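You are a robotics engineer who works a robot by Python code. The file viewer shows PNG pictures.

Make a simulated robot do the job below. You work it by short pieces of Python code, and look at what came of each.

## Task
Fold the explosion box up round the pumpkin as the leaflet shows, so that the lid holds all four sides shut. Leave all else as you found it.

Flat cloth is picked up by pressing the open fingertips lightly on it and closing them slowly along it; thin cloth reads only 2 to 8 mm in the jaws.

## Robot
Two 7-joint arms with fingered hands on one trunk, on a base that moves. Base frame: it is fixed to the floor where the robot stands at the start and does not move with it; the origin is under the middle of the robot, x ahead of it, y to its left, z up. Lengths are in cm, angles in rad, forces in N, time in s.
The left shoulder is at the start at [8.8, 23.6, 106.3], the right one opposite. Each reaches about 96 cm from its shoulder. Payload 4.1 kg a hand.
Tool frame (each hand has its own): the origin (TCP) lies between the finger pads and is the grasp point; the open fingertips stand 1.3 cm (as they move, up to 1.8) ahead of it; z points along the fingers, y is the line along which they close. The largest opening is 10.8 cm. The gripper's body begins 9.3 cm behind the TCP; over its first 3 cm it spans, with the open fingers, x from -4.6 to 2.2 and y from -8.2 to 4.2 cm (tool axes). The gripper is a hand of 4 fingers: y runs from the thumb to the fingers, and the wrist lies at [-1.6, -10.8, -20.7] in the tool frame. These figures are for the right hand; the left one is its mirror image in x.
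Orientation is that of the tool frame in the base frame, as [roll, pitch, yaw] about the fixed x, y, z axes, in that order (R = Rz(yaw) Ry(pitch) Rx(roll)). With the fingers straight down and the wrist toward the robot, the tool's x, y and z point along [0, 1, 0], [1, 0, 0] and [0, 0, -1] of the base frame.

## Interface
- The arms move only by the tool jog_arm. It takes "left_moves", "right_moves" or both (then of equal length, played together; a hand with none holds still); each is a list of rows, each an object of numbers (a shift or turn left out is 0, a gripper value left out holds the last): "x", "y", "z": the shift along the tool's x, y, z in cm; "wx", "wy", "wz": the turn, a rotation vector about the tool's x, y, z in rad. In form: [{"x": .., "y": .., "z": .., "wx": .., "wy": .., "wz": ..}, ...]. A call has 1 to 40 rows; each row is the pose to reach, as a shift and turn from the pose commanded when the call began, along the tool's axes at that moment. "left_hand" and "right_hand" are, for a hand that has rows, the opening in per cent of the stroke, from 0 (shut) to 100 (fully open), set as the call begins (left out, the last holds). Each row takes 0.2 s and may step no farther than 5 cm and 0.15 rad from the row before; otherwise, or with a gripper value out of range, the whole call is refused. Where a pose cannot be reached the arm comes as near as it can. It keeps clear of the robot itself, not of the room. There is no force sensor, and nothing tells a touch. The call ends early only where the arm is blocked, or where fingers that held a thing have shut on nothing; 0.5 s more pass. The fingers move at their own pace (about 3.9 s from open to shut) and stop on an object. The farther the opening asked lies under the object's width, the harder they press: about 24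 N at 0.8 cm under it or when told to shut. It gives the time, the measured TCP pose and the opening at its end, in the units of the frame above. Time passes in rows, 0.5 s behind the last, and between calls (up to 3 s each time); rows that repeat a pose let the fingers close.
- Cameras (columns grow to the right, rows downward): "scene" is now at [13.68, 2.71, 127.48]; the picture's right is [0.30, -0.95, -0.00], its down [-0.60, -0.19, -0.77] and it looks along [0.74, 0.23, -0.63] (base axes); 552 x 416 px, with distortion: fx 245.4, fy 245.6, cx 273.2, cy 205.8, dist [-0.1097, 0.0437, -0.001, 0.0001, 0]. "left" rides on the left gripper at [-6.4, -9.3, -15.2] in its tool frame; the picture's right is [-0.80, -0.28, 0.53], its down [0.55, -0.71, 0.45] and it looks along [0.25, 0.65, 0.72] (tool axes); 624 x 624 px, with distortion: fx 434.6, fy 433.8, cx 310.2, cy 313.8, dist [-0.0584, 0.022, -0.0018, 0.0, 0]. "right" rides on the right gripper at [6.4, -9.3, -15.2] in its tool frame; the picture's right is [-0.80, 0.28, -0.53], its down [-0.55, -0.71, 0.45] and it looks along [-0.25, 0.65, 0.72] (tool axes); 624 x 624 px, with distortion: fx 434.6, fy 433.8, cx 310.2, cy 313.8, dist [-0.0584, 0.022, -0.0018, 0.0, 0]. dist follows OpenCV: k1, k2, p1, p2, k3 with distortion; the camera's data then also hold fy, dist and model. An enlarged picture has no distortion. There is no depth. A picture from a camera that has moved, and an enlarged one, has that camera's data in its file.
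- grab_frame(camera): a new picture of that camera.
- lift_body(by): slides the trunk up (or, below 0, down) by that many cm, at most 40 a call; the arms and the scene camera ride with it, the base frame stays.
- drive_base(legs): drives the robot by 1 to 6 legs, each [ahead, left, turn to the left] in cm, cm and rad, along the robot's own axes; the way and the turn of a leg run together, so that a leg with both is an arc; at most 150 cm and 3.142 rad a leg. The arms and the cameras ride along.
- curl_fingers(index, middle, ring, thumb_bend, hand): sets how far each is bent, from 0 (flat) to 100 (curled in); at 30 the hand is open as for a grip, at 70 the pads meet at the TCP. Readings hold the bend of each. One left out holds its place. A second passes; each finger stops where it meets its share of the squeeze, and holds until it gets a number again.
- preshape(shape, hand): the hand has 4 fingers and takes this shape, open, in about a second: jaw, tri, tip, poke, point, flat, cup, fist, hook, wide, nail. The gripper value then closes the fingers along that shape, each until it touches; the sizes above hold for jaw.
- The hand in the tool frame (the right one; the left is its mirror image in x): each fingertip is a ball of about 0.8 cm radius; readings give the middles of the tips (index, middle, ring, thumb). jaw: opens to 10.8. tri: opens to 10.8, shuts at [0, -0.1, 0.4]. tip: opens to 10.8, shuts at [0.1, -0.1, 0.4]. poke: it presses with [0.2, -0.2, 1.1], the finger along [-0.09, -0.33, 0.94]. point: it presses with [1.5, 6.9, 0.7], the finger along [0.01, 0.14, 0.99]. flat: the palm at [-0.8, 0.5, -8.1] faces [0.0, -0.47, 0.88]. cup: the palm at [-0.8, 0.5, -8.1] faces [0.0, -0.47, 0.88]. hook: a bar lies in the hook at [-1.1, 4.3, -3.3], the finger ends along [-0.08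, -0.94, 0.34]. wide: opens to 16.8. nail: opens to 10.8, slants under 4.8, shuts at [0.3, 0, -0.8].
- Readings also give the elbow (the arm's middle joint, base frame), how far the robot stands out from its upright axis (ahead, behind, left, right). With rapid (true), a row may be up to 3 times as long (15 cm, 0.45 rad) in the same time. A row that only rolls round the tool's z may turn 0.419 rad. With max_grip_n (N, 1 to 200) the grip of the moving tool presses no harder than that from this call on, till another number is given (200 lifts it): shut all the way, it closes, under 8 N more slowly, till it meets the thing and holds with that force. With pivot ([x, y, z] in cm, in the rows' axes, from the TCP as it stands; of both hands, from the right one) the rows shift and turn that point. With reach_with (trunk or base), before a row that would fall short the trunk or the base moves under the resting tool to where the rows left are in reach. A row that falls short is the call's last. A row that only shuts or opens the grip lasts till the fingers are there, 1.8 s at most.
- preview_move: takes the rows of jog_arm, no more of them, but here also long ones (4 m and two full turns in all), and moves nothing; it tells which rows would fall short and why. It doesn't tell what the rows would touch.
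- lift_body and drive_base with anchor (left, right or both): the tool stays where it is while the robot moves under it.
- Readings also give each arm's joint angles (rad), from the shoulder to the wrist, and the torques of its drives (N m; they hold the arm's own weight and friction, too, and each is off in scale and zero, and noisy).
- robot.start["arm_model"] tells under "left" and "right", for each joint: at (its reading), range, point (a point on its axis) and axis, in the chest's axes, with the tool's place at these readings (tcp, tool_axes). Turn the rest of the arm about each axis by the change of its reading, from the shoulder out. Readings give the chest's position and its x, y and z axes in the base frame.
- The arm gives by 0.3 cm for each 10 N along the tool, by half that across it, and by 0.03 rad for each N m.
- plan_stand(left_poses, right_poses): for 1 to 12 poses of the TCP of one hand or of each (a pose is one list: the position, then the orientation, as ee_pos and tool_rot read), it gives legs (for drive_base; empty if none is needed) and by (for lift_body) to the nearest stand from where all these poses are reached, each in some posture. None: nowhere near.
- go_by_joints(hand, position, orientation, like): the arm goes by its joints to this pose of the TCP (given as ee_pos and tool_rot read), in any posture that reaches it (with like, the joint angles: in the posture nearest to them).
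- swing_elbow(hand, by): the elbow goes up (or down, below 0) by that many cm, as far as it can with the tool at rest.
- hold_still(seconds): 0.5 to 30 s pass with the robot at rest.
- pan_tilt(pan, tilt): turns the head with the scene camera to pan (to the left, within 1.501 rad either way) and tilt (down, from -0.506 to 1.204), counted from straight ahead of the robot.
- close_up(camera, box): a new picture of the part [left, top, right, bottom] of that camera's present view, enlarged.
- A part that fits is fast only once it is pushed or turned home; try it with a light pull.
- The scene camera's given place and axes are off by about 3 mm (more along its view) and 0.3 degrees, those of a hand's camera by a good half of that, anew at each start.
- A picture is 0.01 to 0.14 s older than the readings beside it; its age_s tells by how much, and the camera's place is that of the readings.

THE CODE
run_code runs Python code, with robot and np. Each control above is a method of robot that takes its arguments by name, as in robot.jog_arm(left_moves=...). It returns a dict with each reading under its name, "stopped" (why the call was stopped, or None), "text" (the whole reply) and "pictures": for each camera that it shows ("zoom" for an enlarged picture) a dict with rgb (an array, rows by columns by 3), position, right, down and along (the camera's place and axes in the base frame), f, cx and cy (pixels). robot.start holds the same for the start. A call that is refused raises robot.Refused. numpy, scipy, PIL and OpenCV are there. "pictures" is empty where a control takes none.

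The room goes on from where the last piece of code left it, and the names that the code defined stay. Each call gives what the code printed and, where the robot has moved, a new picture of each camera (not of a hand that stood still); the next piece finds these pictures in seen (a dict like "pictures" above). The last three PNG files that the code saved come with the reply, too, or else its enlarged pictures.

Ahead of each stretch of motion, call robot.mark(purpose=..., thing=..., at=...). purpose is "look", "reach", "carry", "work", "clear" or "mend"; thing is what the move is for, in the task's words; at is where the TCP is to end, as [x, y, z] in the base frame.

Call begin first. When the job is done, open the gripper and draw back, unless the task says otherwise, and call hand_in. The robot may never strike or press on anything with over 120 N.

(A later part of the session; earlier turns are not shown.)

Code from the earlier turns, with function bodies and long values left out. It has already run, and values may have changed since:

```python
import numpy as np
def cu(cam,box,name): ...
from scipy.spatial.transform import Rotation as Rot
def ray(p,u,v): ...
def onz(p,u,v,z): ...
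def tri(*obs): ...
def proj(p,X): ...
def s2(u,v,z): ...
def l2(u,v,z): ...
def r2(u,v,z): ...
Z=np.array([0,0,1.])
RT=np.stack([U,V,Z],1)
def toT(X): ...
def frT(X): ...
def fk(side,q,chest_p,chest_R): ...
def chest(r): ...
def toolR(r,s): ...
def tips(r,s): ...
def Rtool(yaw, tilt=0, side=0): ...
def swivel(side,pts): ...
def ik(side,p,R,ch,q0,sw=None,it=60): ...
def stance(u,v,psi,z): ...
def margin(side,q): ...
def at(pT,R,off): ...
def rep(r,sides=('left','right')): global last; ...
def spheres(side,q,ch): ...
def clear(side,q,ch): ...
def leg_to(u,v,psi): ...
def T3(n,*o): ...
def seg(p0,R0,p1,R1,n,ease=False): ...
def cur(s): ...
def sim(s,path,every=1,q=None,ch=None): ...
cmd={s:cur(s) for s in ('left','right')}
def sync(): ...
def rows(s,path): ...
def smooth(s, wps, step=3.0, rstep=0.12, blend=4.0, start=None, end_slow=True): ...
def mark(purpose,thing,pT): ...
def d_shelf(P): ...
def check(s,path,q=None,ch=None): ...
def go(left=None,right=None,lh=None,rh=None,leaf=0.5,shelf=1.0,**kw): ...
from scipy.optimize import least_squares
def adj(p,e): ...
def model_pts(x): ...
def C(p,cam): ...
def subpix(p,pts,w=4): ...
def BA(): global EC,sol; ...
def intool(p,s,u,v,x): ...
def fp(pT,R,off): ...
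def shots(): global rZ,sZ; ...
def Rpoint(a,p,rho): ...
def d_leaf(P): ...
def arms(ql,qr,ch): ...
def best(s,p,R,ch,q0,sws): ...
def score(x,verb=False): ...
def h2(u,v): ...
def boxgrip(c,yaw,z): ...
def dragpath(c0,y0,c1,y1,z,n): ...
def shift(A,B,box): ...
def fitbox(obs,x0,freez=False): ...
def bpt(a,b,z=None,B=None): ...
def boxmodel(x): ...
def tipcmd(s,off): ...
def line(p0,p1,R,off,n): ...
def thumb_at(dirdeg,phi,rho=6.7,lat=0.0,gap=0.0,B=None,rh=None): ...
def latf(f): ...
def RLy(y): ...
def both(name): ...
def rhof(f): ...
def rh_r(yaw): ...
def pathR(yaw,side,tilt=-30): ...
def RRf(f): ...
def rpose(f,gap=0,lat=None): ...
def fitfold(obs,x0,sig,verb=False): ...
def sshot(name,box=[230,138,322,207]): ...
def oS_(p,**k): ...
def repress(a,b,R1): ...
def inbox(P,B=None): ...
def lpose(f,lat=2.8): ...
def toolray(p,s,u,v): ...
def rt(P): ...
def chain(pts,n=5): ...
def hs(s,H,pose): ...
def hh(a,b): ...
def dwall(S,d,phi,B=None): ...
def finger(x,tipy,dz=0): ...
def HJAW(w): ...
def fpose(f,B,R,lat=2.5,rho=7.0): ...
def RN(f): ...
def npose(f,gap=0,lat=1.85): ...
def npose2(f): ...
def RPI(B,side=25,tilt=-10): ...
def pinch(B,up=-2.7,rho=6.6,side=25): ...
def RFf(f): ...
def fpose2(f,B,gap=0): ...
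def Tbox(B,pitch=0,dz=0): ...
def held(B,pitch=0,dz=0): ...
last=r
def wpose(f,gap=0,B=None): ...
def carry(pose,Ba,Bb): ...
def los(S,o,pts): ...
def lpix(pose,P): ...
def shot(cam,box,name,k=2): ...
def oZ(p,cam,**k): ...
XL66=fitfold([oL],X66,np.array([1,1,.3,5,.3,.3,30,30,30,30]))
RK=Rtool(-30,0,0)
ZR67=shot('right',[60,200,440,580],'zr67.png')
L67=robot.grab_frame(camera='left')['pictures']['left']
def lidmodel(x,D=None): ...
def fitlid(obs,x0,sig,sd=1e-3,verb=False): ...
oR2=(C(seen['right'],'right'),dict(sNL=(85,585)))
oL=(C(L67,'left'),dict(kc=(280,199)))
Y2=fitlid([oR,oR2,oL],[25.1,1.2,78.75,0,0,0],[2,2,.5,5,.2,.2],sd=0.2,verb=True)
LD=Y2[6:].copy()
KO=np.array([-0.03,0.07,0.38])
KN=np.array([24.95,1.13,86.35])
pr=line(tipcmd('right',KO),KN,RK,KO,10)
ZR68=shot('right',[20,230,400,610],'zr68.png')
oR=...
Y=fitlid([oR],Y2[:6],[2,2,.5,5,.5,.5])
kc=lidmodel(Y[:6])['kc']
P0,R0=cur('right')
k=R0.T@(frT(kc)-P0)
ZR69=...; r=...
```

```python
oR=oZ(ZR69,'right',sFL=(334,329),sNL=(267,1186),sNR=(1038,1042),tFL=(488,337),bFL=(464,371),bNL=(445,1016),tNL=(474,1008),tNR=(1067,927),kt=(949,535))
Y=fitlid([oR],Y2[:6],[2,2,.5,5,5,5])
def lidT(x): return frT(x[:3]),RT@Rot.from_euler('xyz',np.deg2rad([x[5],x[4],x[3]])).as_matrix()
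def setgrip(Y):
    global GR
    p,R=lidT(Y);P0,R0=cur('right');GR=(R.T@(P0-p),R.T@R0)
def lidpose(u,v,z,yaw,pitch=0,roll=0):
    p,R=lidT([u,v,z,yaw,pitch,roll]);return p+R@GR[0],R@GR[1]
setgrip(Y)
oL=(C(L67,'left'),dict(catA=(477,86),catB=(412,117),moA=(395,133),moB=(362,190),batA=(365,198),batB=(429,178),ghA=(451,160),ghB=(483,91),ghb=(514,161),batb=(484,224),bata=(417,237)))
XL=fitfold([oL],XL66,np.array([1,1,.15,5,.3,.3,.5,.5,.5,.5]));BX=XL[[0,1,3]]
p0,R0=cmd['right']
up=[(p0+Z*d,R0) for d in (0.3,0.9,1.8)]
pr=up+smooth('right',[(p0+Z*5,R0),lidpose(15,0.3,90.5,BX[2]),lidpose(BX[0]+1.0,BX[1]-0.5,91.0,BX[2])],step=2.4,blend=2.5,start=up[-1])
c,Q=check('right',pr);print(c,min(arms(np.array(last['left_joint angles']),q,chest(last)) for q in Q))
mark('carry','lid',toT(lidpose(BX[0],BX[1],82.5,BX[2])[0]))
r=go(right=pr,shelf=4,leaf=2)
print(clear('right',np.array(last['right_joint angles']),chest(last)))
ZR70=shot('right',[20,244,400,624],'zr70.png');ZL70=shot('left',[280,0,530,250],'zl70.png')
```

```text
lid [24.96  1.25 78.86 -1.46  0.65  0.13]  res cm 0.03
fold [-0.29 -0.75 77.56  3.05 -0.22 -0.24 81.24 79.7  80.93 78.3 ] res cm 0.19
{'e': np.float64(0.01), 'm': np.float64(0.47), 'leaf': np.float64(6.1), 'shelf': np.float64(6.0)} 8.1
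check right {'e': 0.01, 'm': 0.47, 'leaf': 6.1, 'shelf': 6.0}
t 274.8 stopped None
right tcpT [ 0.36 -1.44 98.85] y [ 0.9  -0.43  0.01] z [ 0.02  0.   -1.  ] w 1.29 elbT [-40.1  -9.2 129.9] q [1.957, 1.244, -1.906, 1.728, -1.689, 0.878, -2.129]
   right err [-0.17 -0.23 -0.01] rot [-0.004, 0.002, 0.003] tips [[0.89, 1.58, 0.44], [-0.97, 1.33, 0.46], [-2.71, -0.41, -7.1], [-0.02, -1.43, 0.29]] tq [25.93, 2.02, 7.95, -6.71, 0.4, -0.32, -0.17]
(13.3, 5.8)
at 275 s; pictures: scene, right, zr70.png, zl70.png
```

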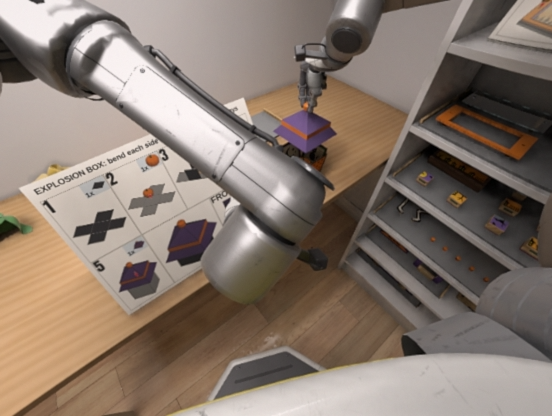

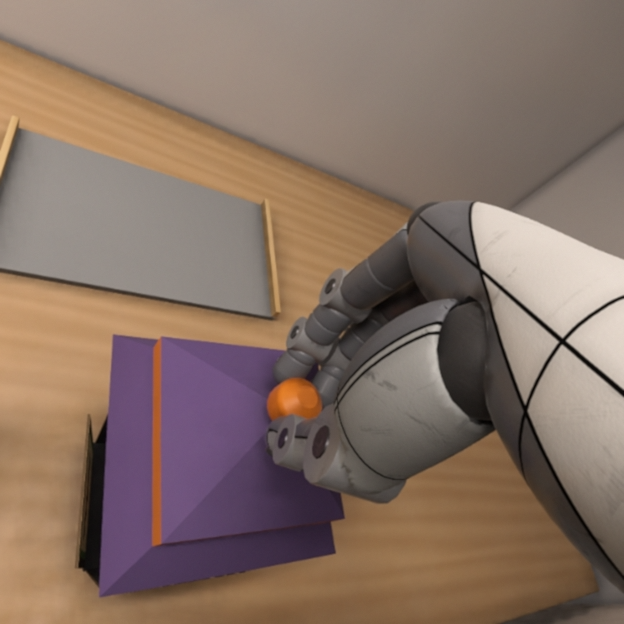

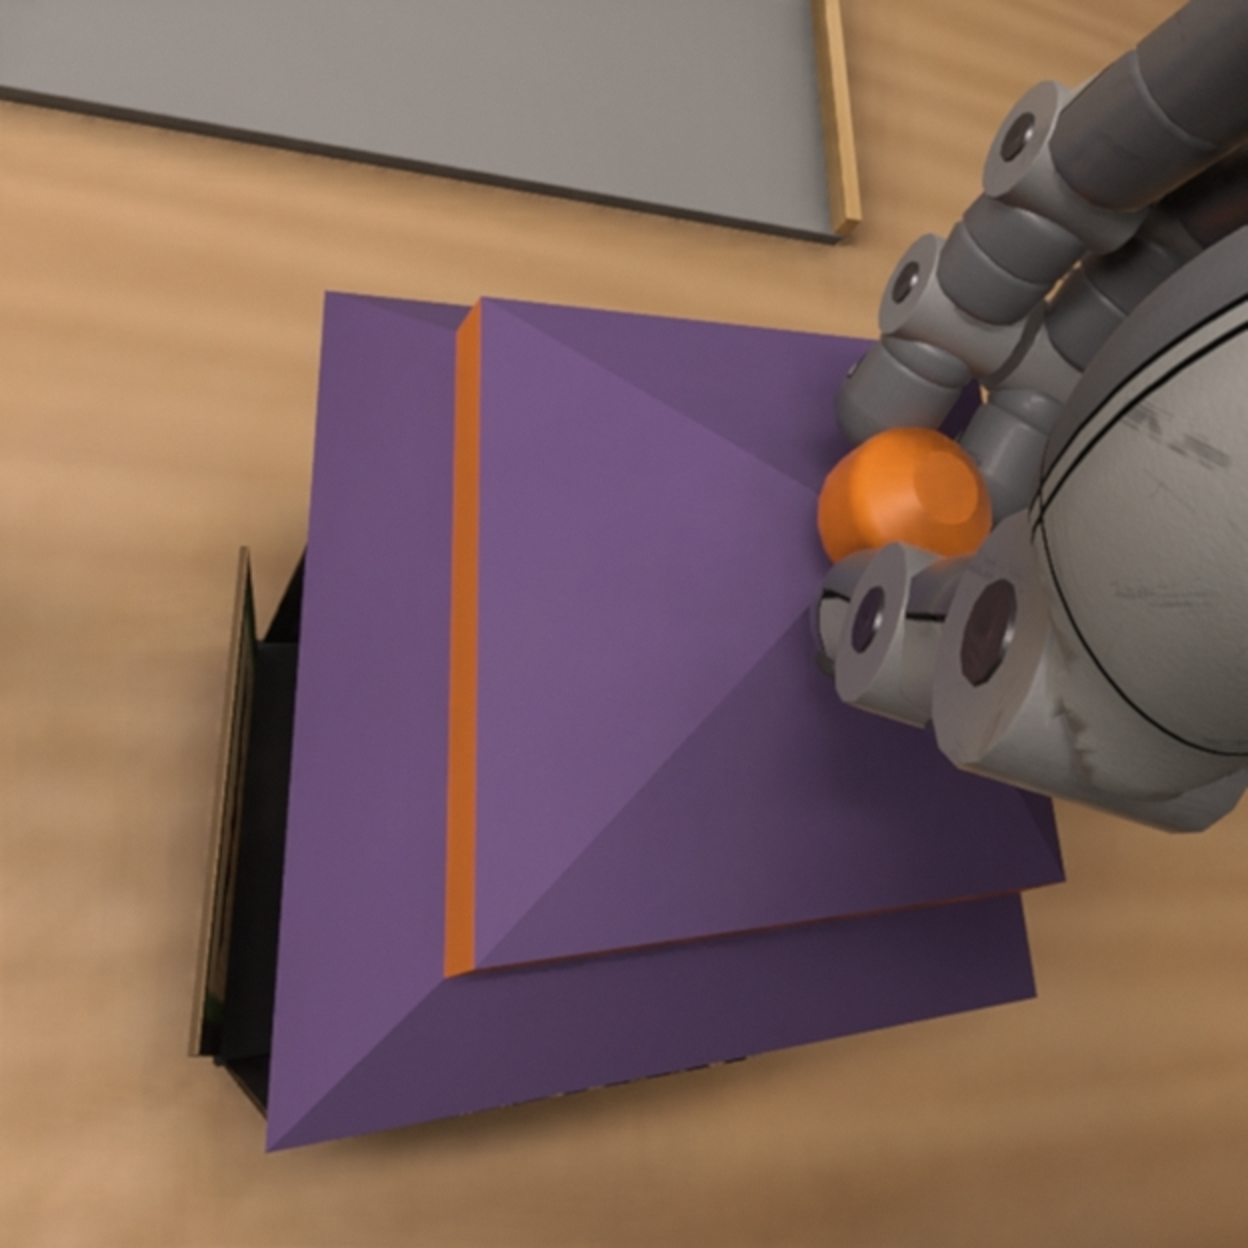

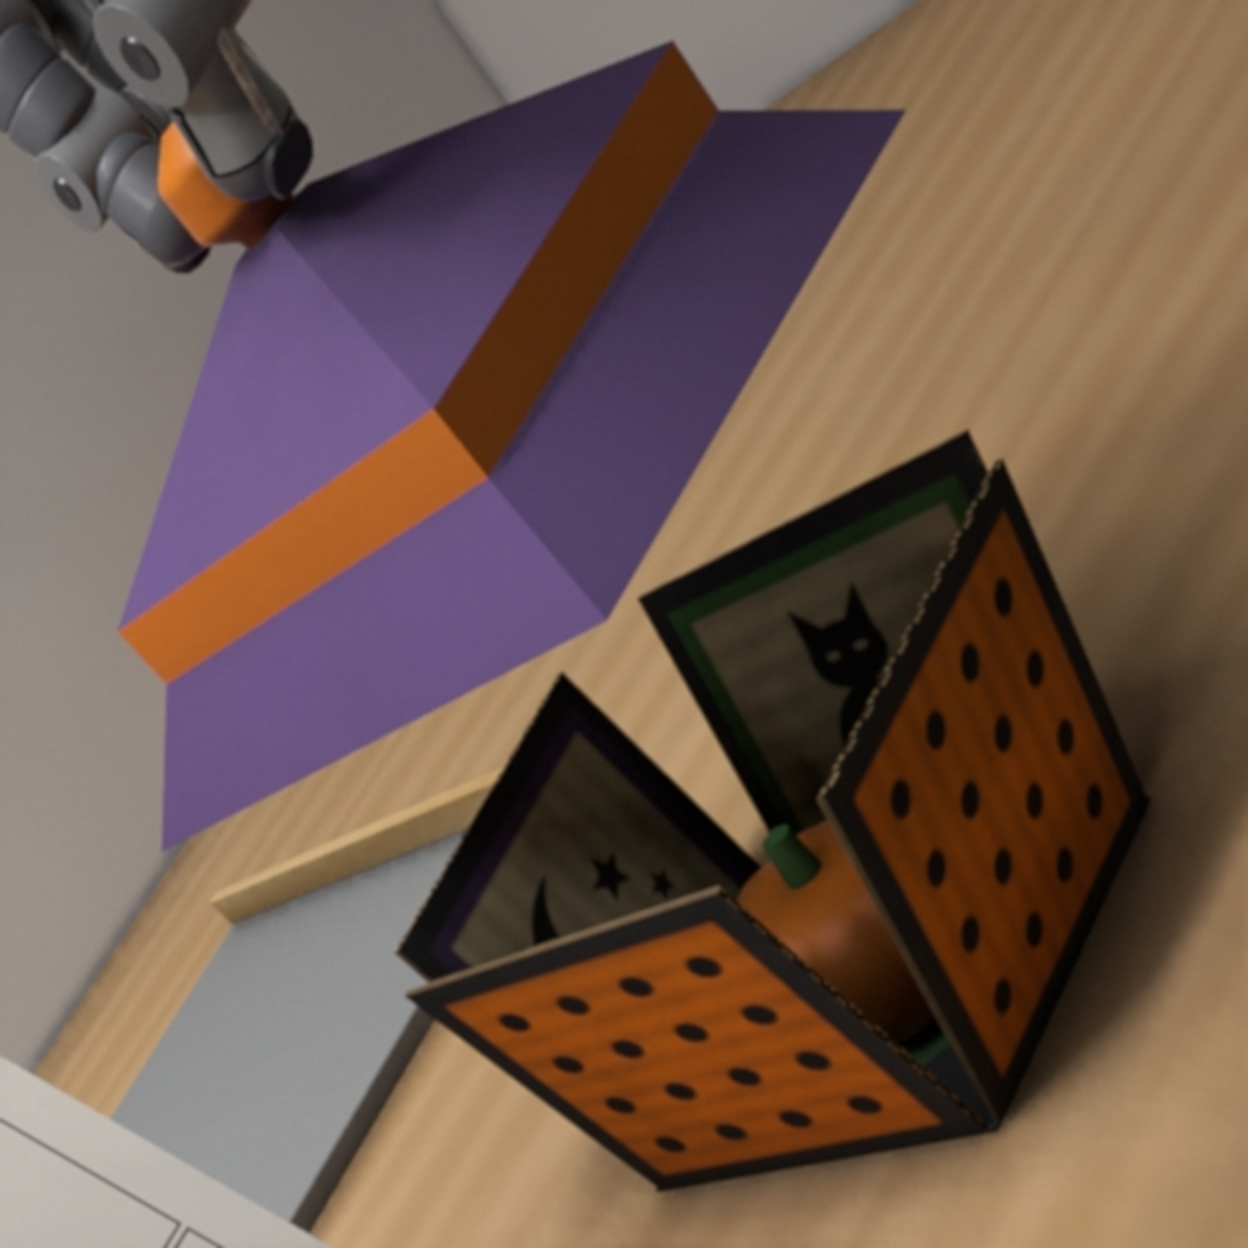

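```python
def joint(obs,Y0,X0,verb=True,sgX=None):
    # first camera is the reference; the others may be off by a small shift and turn
    sgX=np.array([1,1,.3,5,.3,.3,.4,.4,.4,.4]) if sgX is None else sgX
    n=len(obs)-1;x0=np.r_[Y0[:6],X0,np.zeros(6*n)];sg=np.r_[[2,2,2,5,5,5],sgX,np.tile([.4,.4,.4,.006,.006,.006],n)]
    def f(x):
        M={**lidmodel(x[:6]),**boxmodel(x[6:16])};o=[]
        for i,(p,d) in enumerate(obs):
            P=frT([M[k] for k in d])
            if i: e=x[10+6*i:16+6*i];P=Rot.from_rotvec(e[3:]).apply(P-p['position'])+p['position']+e[:3]
            o.append(((proj(p,P)-np.array(list(d.values())))/p['f']*np.linalg.norm(P-p['position'],axis=1)[:,None]/0.05).ravel())
        return np.concatenate(o+[(x-x0)/sg])
    s=least_squares(f,x0);x=s.x;print('lid',x[:6],'\nbox',x[6:16],'\ncam',x[16:].round(3),'res',(np.abs(s.fun[:-len(x)]).max()*.05).round(2))
    if verb:
        i=0
        for p,d in obs:
            print({k:(s.fun[i+2*j:i+2*j+2]*0.05).round(2).tolist() for j,k in enumerate(d)});i+=2*len(d)
    M=boxmodel(x[6:16]);p,R=lidT(x[:6])
    print('wall tops in lid frame',{k:(R.T@(frT(M[k])-p)).round(2).tolist() for k in M if k[-1] in 'AB'})
    return x[:6],x[6:16]
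BL70=dict(catA=(967,431),catB=(639,599),moA=(562,672),moB=(397,952),batA=(410,994),batB=(722,890),ghA=(822,797),ghB=(1000,461),ghb=(1149,800),batb=(994,1126),bata=(659,1188))
oR=oZ(ZR70,'right',sFL=(326,290),sNL=(266,1152),sNR=(1037,996),tFL=(482,296),bFL=(458,330),bNL=(444,977),tNL=(474,969),tNR=(1066,880),kt=(946,488),batA=(244,547),batB=(195,1055),ghB=(746,1055),batb=(216,1062))
oL=oZ(ZL70,'left',sFL=(163,851),sNL=(607,620),sNR=(905,110),bFL=(167,684),bNL=(487,474),bNR=(719,110),tFL=(119,630),tNL=(435,407),tNR=(672,41),**BL70)
Y70,X70=joint([oR,oL],np.array([.5,-1.4,91,3,0,0]),np.array([BX[0],BX[1],77.95,3,0,0,81.5,80.1,81,78.7]))
```

```text
lid [ 0.53 -1.21 90.77  3.38  0.47  0.51] 
box [-0.5  -0.23 77.88  2.74  0.12  0.01 81.47 80.45 80.87 78.71] 
cam [ 0.08 -0.12 -0.2  -0.   -0.    0.  ] res 0.2
{'sFL': [0.01, 0.03], 'sNL': [0.02, -0.04], 'sNR': [-0.04, 0.01], 'tFL': [-0.02, 0.01], 'bFL': [-0.02, 0.03], 'bNL': [0.0, -0.0], 'tNL': [-0.01, -0.02], 'tNR': [-0.02, 0.03], 'kt': [0.0, -0.02], 'batA': [0.01, 0.03], 'batB': [-0.08, 0.04], 'ghB': [0.2, 0.0], 'batb': [-0.06, -0.08]}
{'sFL': [-0.01, -0.05], 'sNL': [-0.01, -0.06], 'sNR': [-0.04, -0.0], 'bFL': [-0.0, -0.02], 'bNL': [0.03, 0.03], 'bNR': [-0.0, -0.0], 'tFL': [-0.01, 0.02], 'tNL': [-0.01, 0.01], 'tNR': [0.02, -0.01], 'catA': [-0.02, 0.0], 'catB': [-0.01, -0.03], 'moA': [-0.01, -0.0], 'moB': [0.02, 0.0], 'batA': [-0.03, -0.04], 'batB': [-0.0, -0.04], 'ghA': [-0.0, 0.05], 'ghB': [-0.02, -0.04], 'ghb': [-0.02, 0.07], 'batb': [-0.03, 0.08], 'bata': [0.16, 0.02]}
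wall tops in lid frame {'moA': [4.49, -3.19, -4.88], 'moB': [4.58, 5.05, -4.95], 'batA': [3.27, 6.53, -5.0], 'batB': [-4.97, 6.62, -5.05], 'ghA': [-6.39, 5.17, -5.03], 'ghB': [-6.48, -3.07, -4.96], 'catA': [-5.09, -4.79, -4.99], 'catB': [3.15, -4.88, -4.94]}
at 275 s; pictures: none, as the robot has not moved
```

```python
del oR[1]['ghB']
Y70,X70=joint([oR,oL],Y70,X70,False)
setgrip(Y70);BX=X70[[0,1,3]];TC=bpt(-0.04,-0.12)
pr=smooth('right',[lidpose(TC[0],TC[1],88.0,BX[2]),lidpose(TC[0],TC[1],86.45,BX[2])],step=0.9,blend=0.8)
r=go(right=pr,shelf=4,leaf=2)
ZR71=shot('right',[20,244,400,624],'zr71.png');ZL71=shot('left',[280,0,530,250],'zl71.png')
```

```text
lid [ 0.52 -1.2  90.82  3.4   0.54  0.47] 
box [-0.5  -0.26 77.93  2.92  0.24  0.09 81.46 80.24 80.86 78.71] 
cam [ 0.04 -0.1  -0.25 -0.   -0.   -0.  ] res 0.15
wall tops in lid frame {'moA': [4.53, -3.22, -4.89], 'moB': [4.59, 5.02, -4.94], 'batA': [3.28, 6.52, -4.99], 'batB': [-4.96, 6.59, -5.03], 'ghA': [-6.38, 5.11, -5.02], 'ghB': [-6.45, -3.13, -4.96], 'catA': [-5.05, -4.85, -5.0], 'catB': [3.19, -4.92, -4.95]}
check right {'e': 0.02, 'm': 0.63, 'leaf': 10.9, 'shelf': 5.6}
t 277.6 stopped None
right tcpT [-0.81 -0.38 94.54] y [ 0.9  -0.44  0.03] z [ 0.03 -0.01 -1.  ] w 1.32 elbT [-39.2  -9.7 128.4] q [1.906, 1.232, -1.918, 1.81, -1.84, 0.852, -1.965]
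   right err [-0.04  0.18  0.06] rot [-0.002, -0.001, 0.001] tips [[0.89, 1.58, 0.44], [-0.97, 1.33, 0.46], [-2.71, -0.41, -7.1], [-0.02, -1.43, 0.29]] tq [26.08, 3.54, 7.16, -5.74, 0.24, -0.36, 0.05]
at 278 s; pictures: scene, right, zr71.png, zl71.png
```

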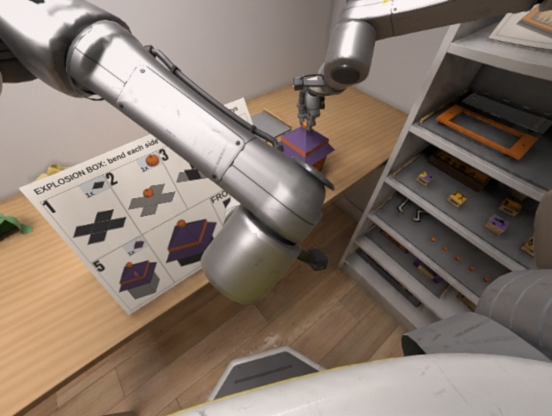

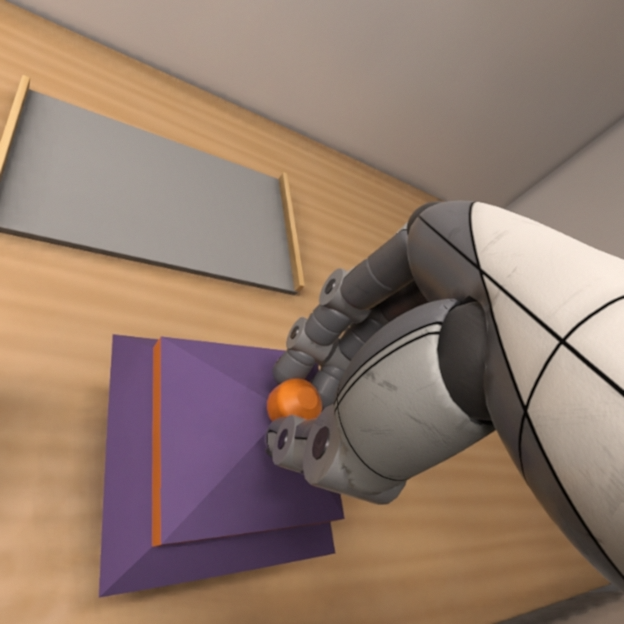

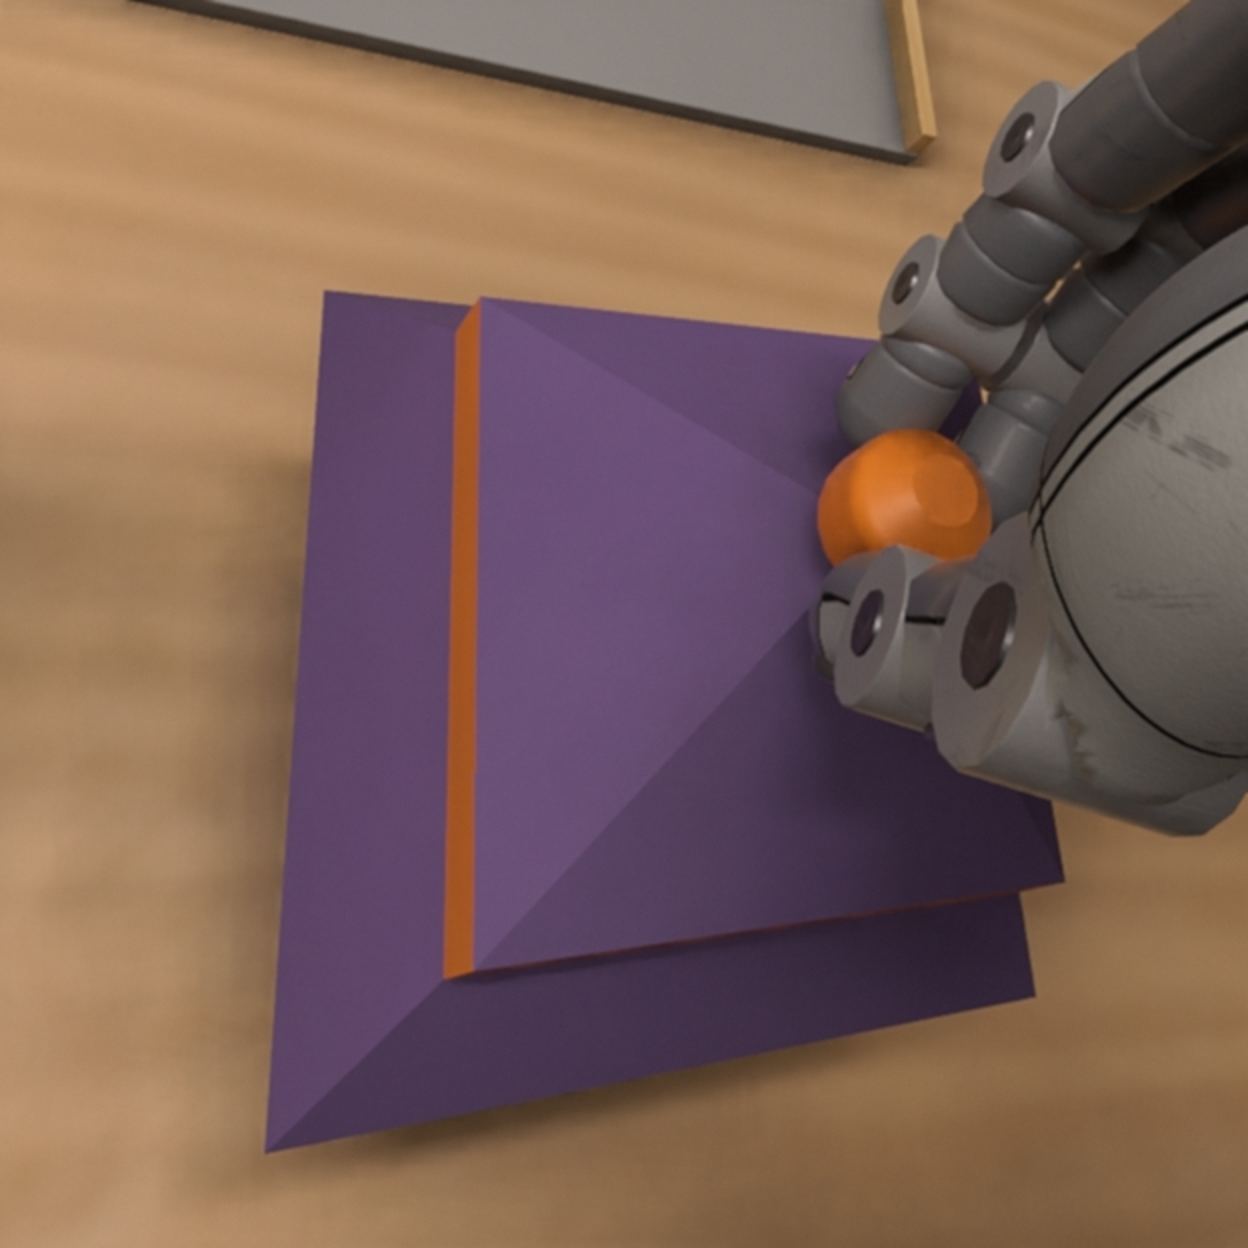

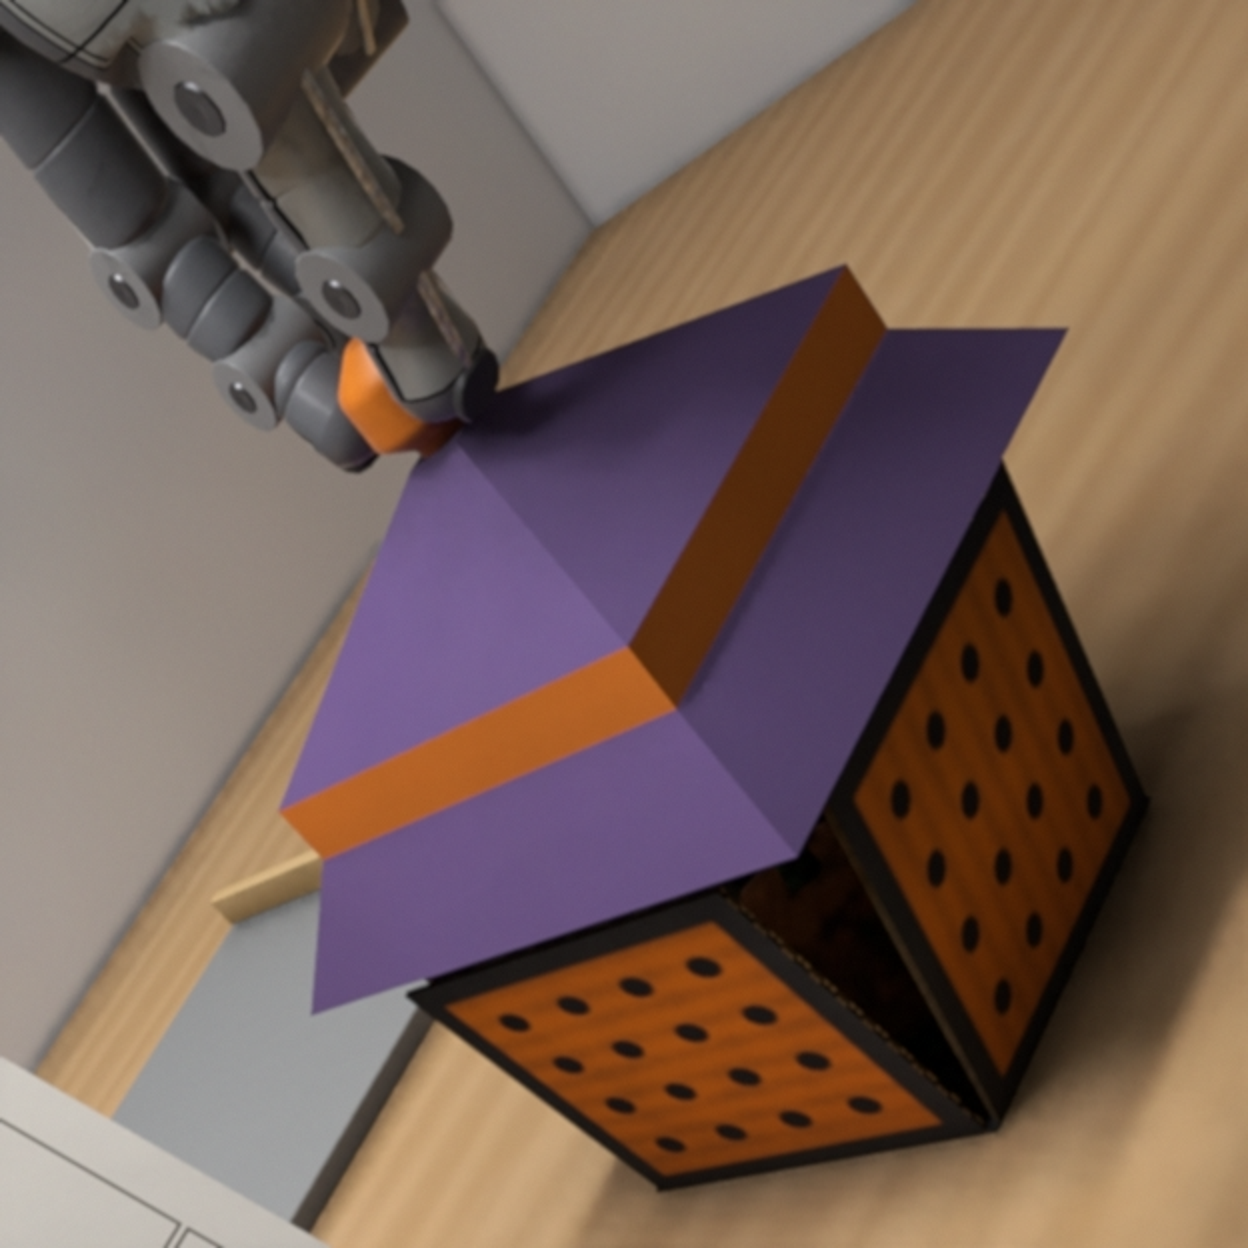

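```python
oR=oZ(ZR71,'right',sFL=(325,290),sNL=(265,1153),sNR=(1036,996),tFL=(481,296),bFL=(457,330),bNL=(443,979),tNL=(473,970),tNR=(1065,881),kt=(946,491))
oL=oZ(ZL71,'left',sFL=(311,1015),sNL=(798,856),sNR=(1068,327),bFL=(323,858),bNL=(677,708),bNR=(887,329),tFL=(280,810),tNL=(628,645),tNR=(846,264),**BL70)
Y71,X71=joint([oR,oL],np.array([TC[0],TC[1],86.45,3,0,0]),X70,True,np.array([.1,.1,.1,.3,.1,.1,.1,.1,.1,.1]))
S71=sshot('s71.png',[262,112,354,181])
```

```text
lid [-0.65 -0.38 86.53  3.02 -0.41 -0.13] 
box [-0.59 -0.33 77.95  2.91  0.21  0.07 81.46 80.21 80.86 78.7 ] 
cam [ 0.07  0.   -0.28  0.   -0.   -0.  ] res 0.15
{'sFL': [0.0, -0.01], 'sNL': [0.02, -0.03], 'sNR': [-0.02, -0.0], 'tFL': [-0.02, -0.01], 'bFL': [-0.02, 0.02], 'bNL': [0.01, 0.0], 'tNL': [-0.0, 0.01], 'tNR': [-0.0, 0.03], 'kt': [0.02, -0.03]}
{'sFL': [0.0, -0.04], 'sNL': [-0.03, -0.04], 'sNR': [-0.02, 0.01], 'bFL': [0.0, 0.04], 'bNL': [0.01, 0.01], 'bNR': [0.03, -0.03], 'tFL': [-0.03, 0.03], 'tNL': [0.02, 0.02], 'tNR': [0.02, -0.02], 'catA': [-0.02, 0.01], 'catB': [-0.01, -0.02], 'moA': [-0.01, 0.01], 'moB': [0.02, -0.02], 'batA': [-0.04, -0.03], 'batB': [-0.01, -0.05], 'ghA': [0.01, 0.01], 'ghB': [-0.02, -0.04], 'ghb': [-0.04, 0.07], 'batb': [-0.04, 0.06], 'bata': [0.15, 0.01]}
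wall tops in lid frame {'moA': [5.53, -4.1, -0.69], 'moB': [5.55, 4.14, -0.66], 'batA': [4.22, 5.65, -0.67], 'batB': [-4.02, 5.66, -0.58], 'ghA': [-5.43, 4.17, -0.56], 'ghB': [-5.44, -4.07, -0.59], 'catA': [-4.04, -5.78, -0.66], 'catB': [4.2, -5.8, -0.75]}
at 278 s; pictures: s71.png
```

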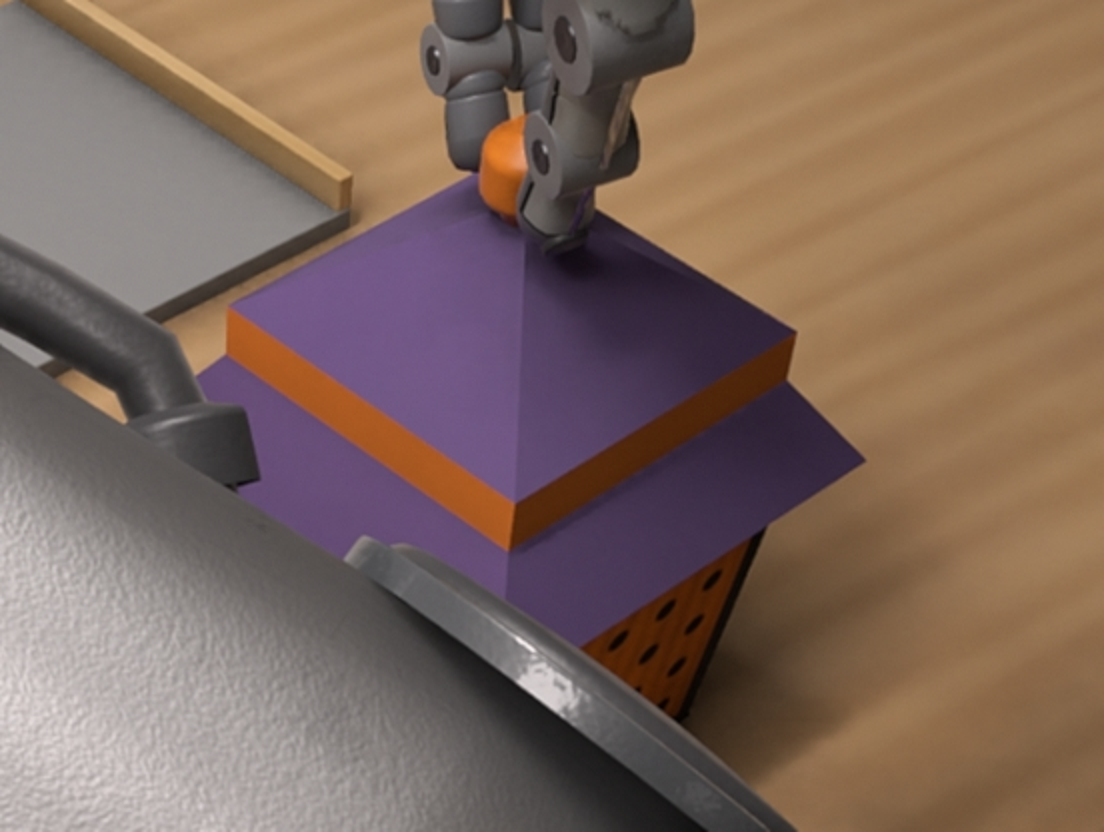

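```python
mark('work','lid',toT(lidpose(TC[0],TC[1],82.5,BX[2])[0]))
pr=[lidpose(TC[0]+0.03,TC[1]-0.08,z,BX[2],0.3*min(1,(86.45-z)/0.6)) for z in (86.35,86.15,85.9,85.6,85.3,85.0,84.75,84.6)]
r=go(right=pr,shelf=4,leaf=2)
ZL72=shot('left',[310,20,560,270],'zl72.png');S72=sshot('s72.png',[262,112,354,181])
```

```text
check right {'e': 0.01, 'm': 0.64, 'leaf': 9.9, 'shelf': 5.4}
t 279.7 stopped None
right tcpT [-0.8  -0.46 92.61] y [ 0.9  -0.44  0.02] z [ 0.02 -0.01 -1.  ] w 1.32 elbT [-38.8 -10.1 128. ] q [1.887, 1.211, -1.939, 1.813, -1.881, 0.826, -1.922]
   right err [-0.09  0.18 -0.02] rot [-0.004, 0.001, 0.001] tips [[0.89, 1.58, 0.44], [-0.97, 1.33, 0.46], [-2.71, -0.41, -7.1], [-0.02, -1.43, 0.29]] tq [26.65, 3.92, 7.24, -5.6, 0.08, -0.31, 0.01]
at 280 s; pictures: scene, right, zl72.png, s72.png
```

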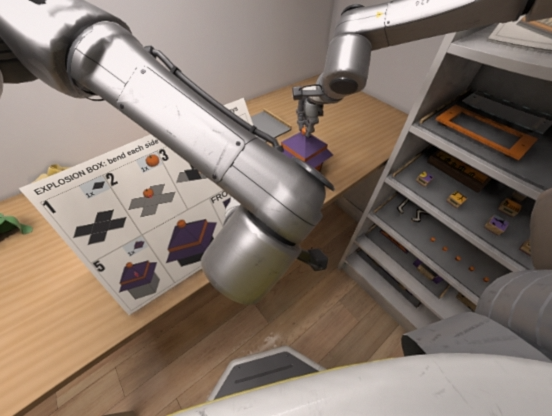

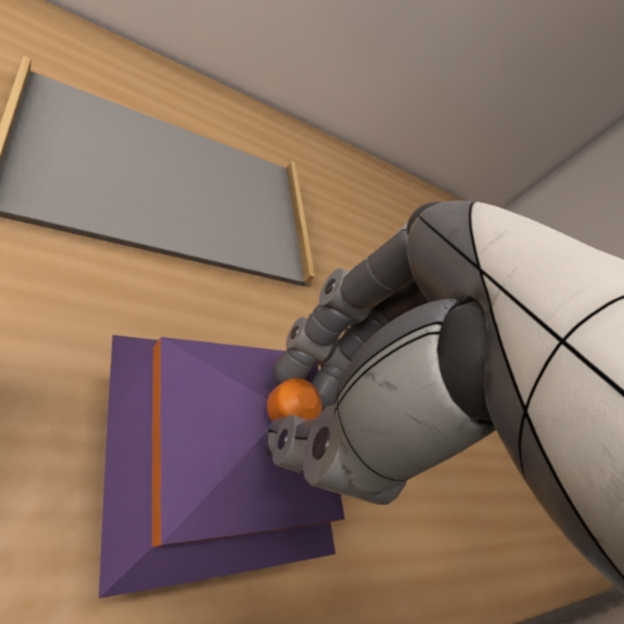

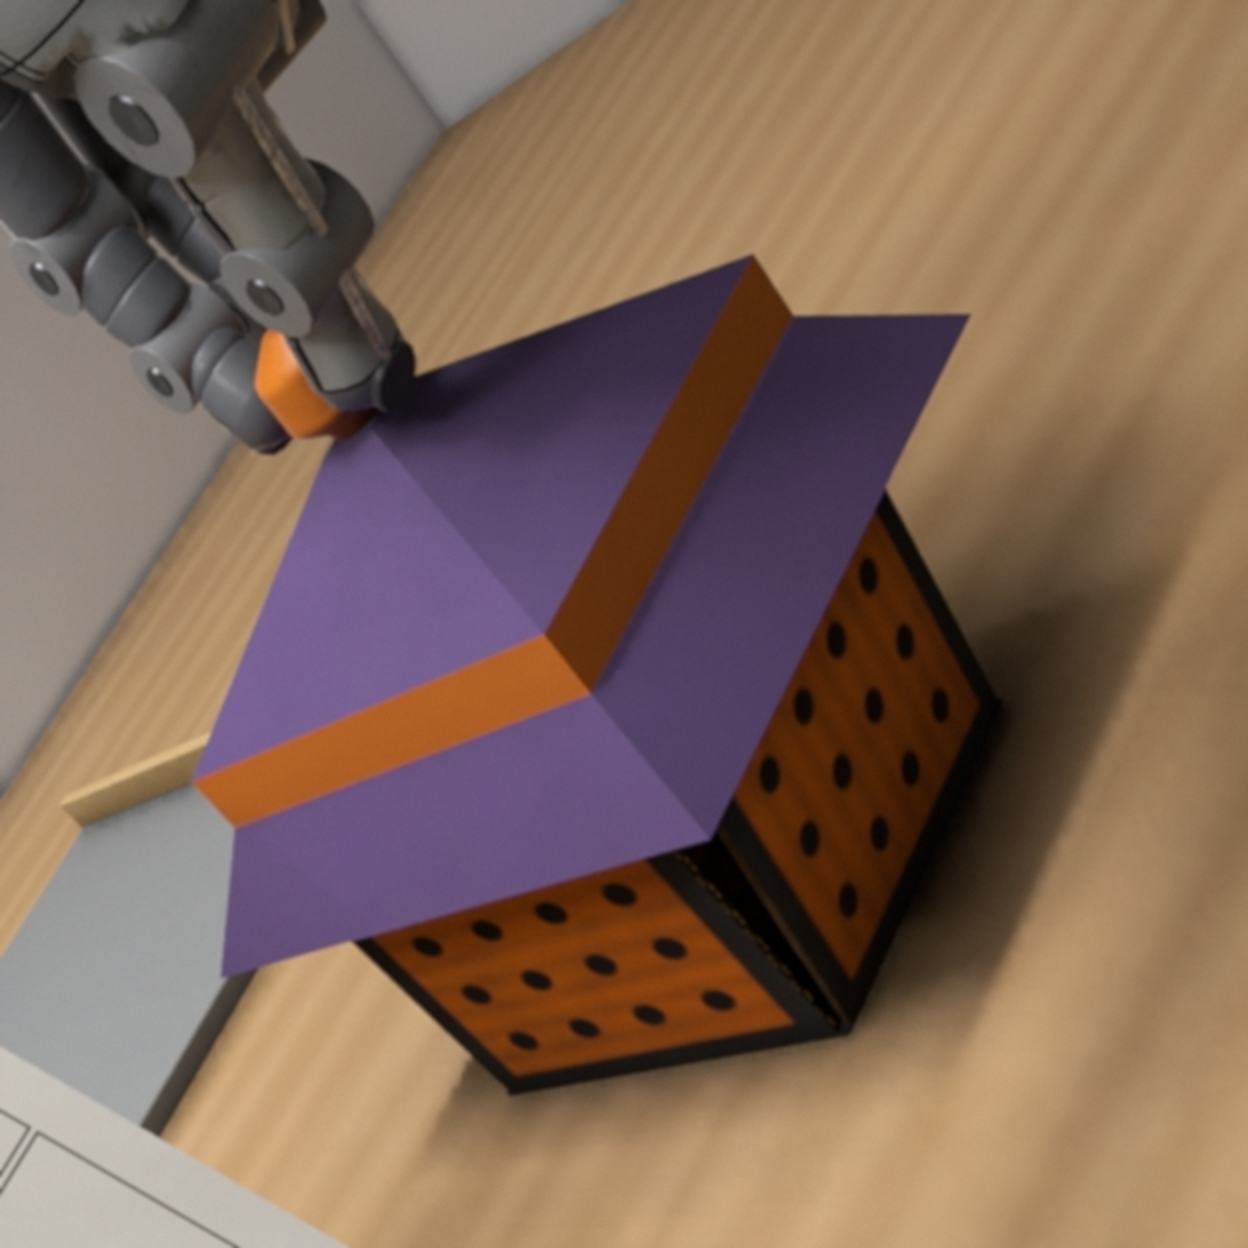

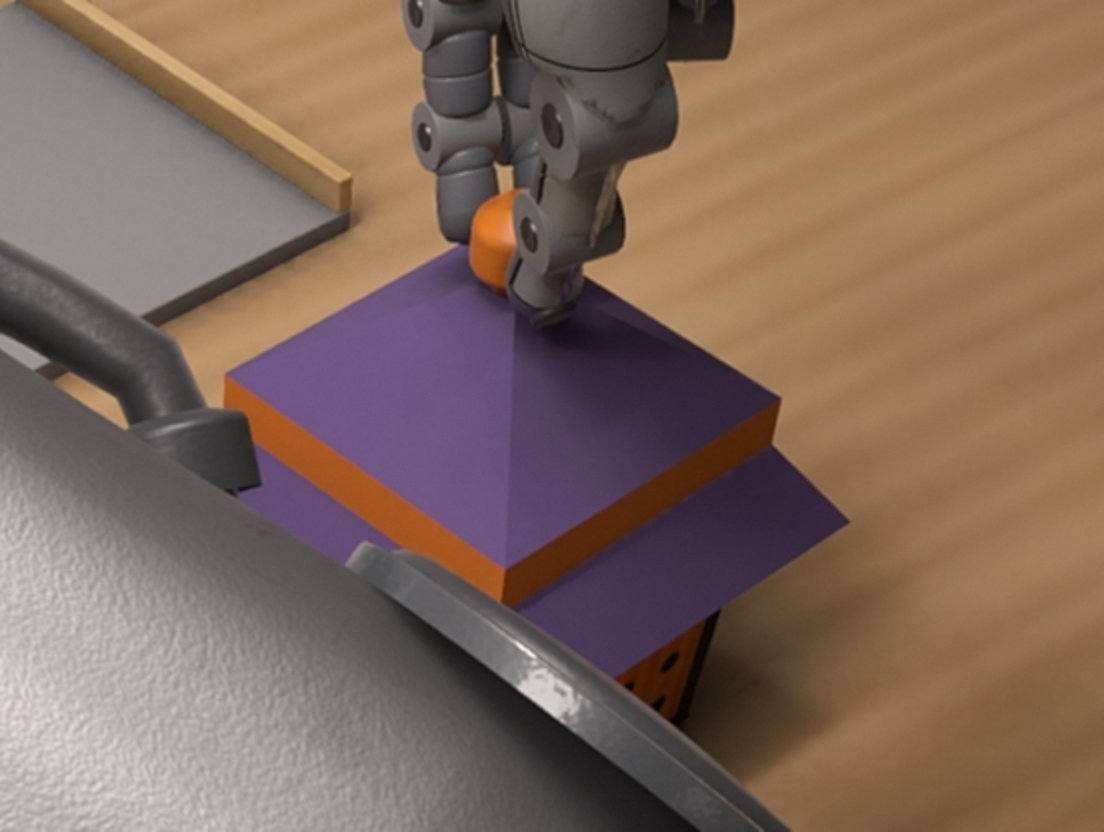

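```python
def lz(z): return lidpose(TC[0]+0.08,TC[1]-0.02,z,BX[2],0.3)
r=go(right=[lz(z) for z in (84.45,84.2,83.9,83.6,83.3,83.05,82.85,82.7,82.6)],shelf=4,leaf=2)
ZL73=shot('left',[310,20,560,270],'zl73.png');ZR73=shot('right',[20,244,400,624],'zr73.png')
```

```text
check right {'e': 0.01, 'm': 0.62, 'leaf': 9.0, 'shelf': 5.5}
t 282.0 stopped None
right tcpT [-0.63 -0.38 90.59] y [ 0.9  -0.44  0.03] z [ 0.03 -0.   -1.  ] w 1.46 elbT [-38.2 -10.  127.3] q [1.852, 1.196, -1.939, 1.817, -1.932, 0.813, -1.874]
   right err [ 0.02  0.2  -0.04] rot [-0.006, 0.003, 0.002] tips [[0.84, 1.34, 0.35], [-0.97, 1.33, 0.46], [-2.71, -0.41, -7.1], [-0.03, -1.38, 0.19]] tq [26.8, 4.38, 7.38, -4.74, 0.19, -0.27, 0.02]
at 282 s; pictures: scene, right, zl73.png, zr73.png
```

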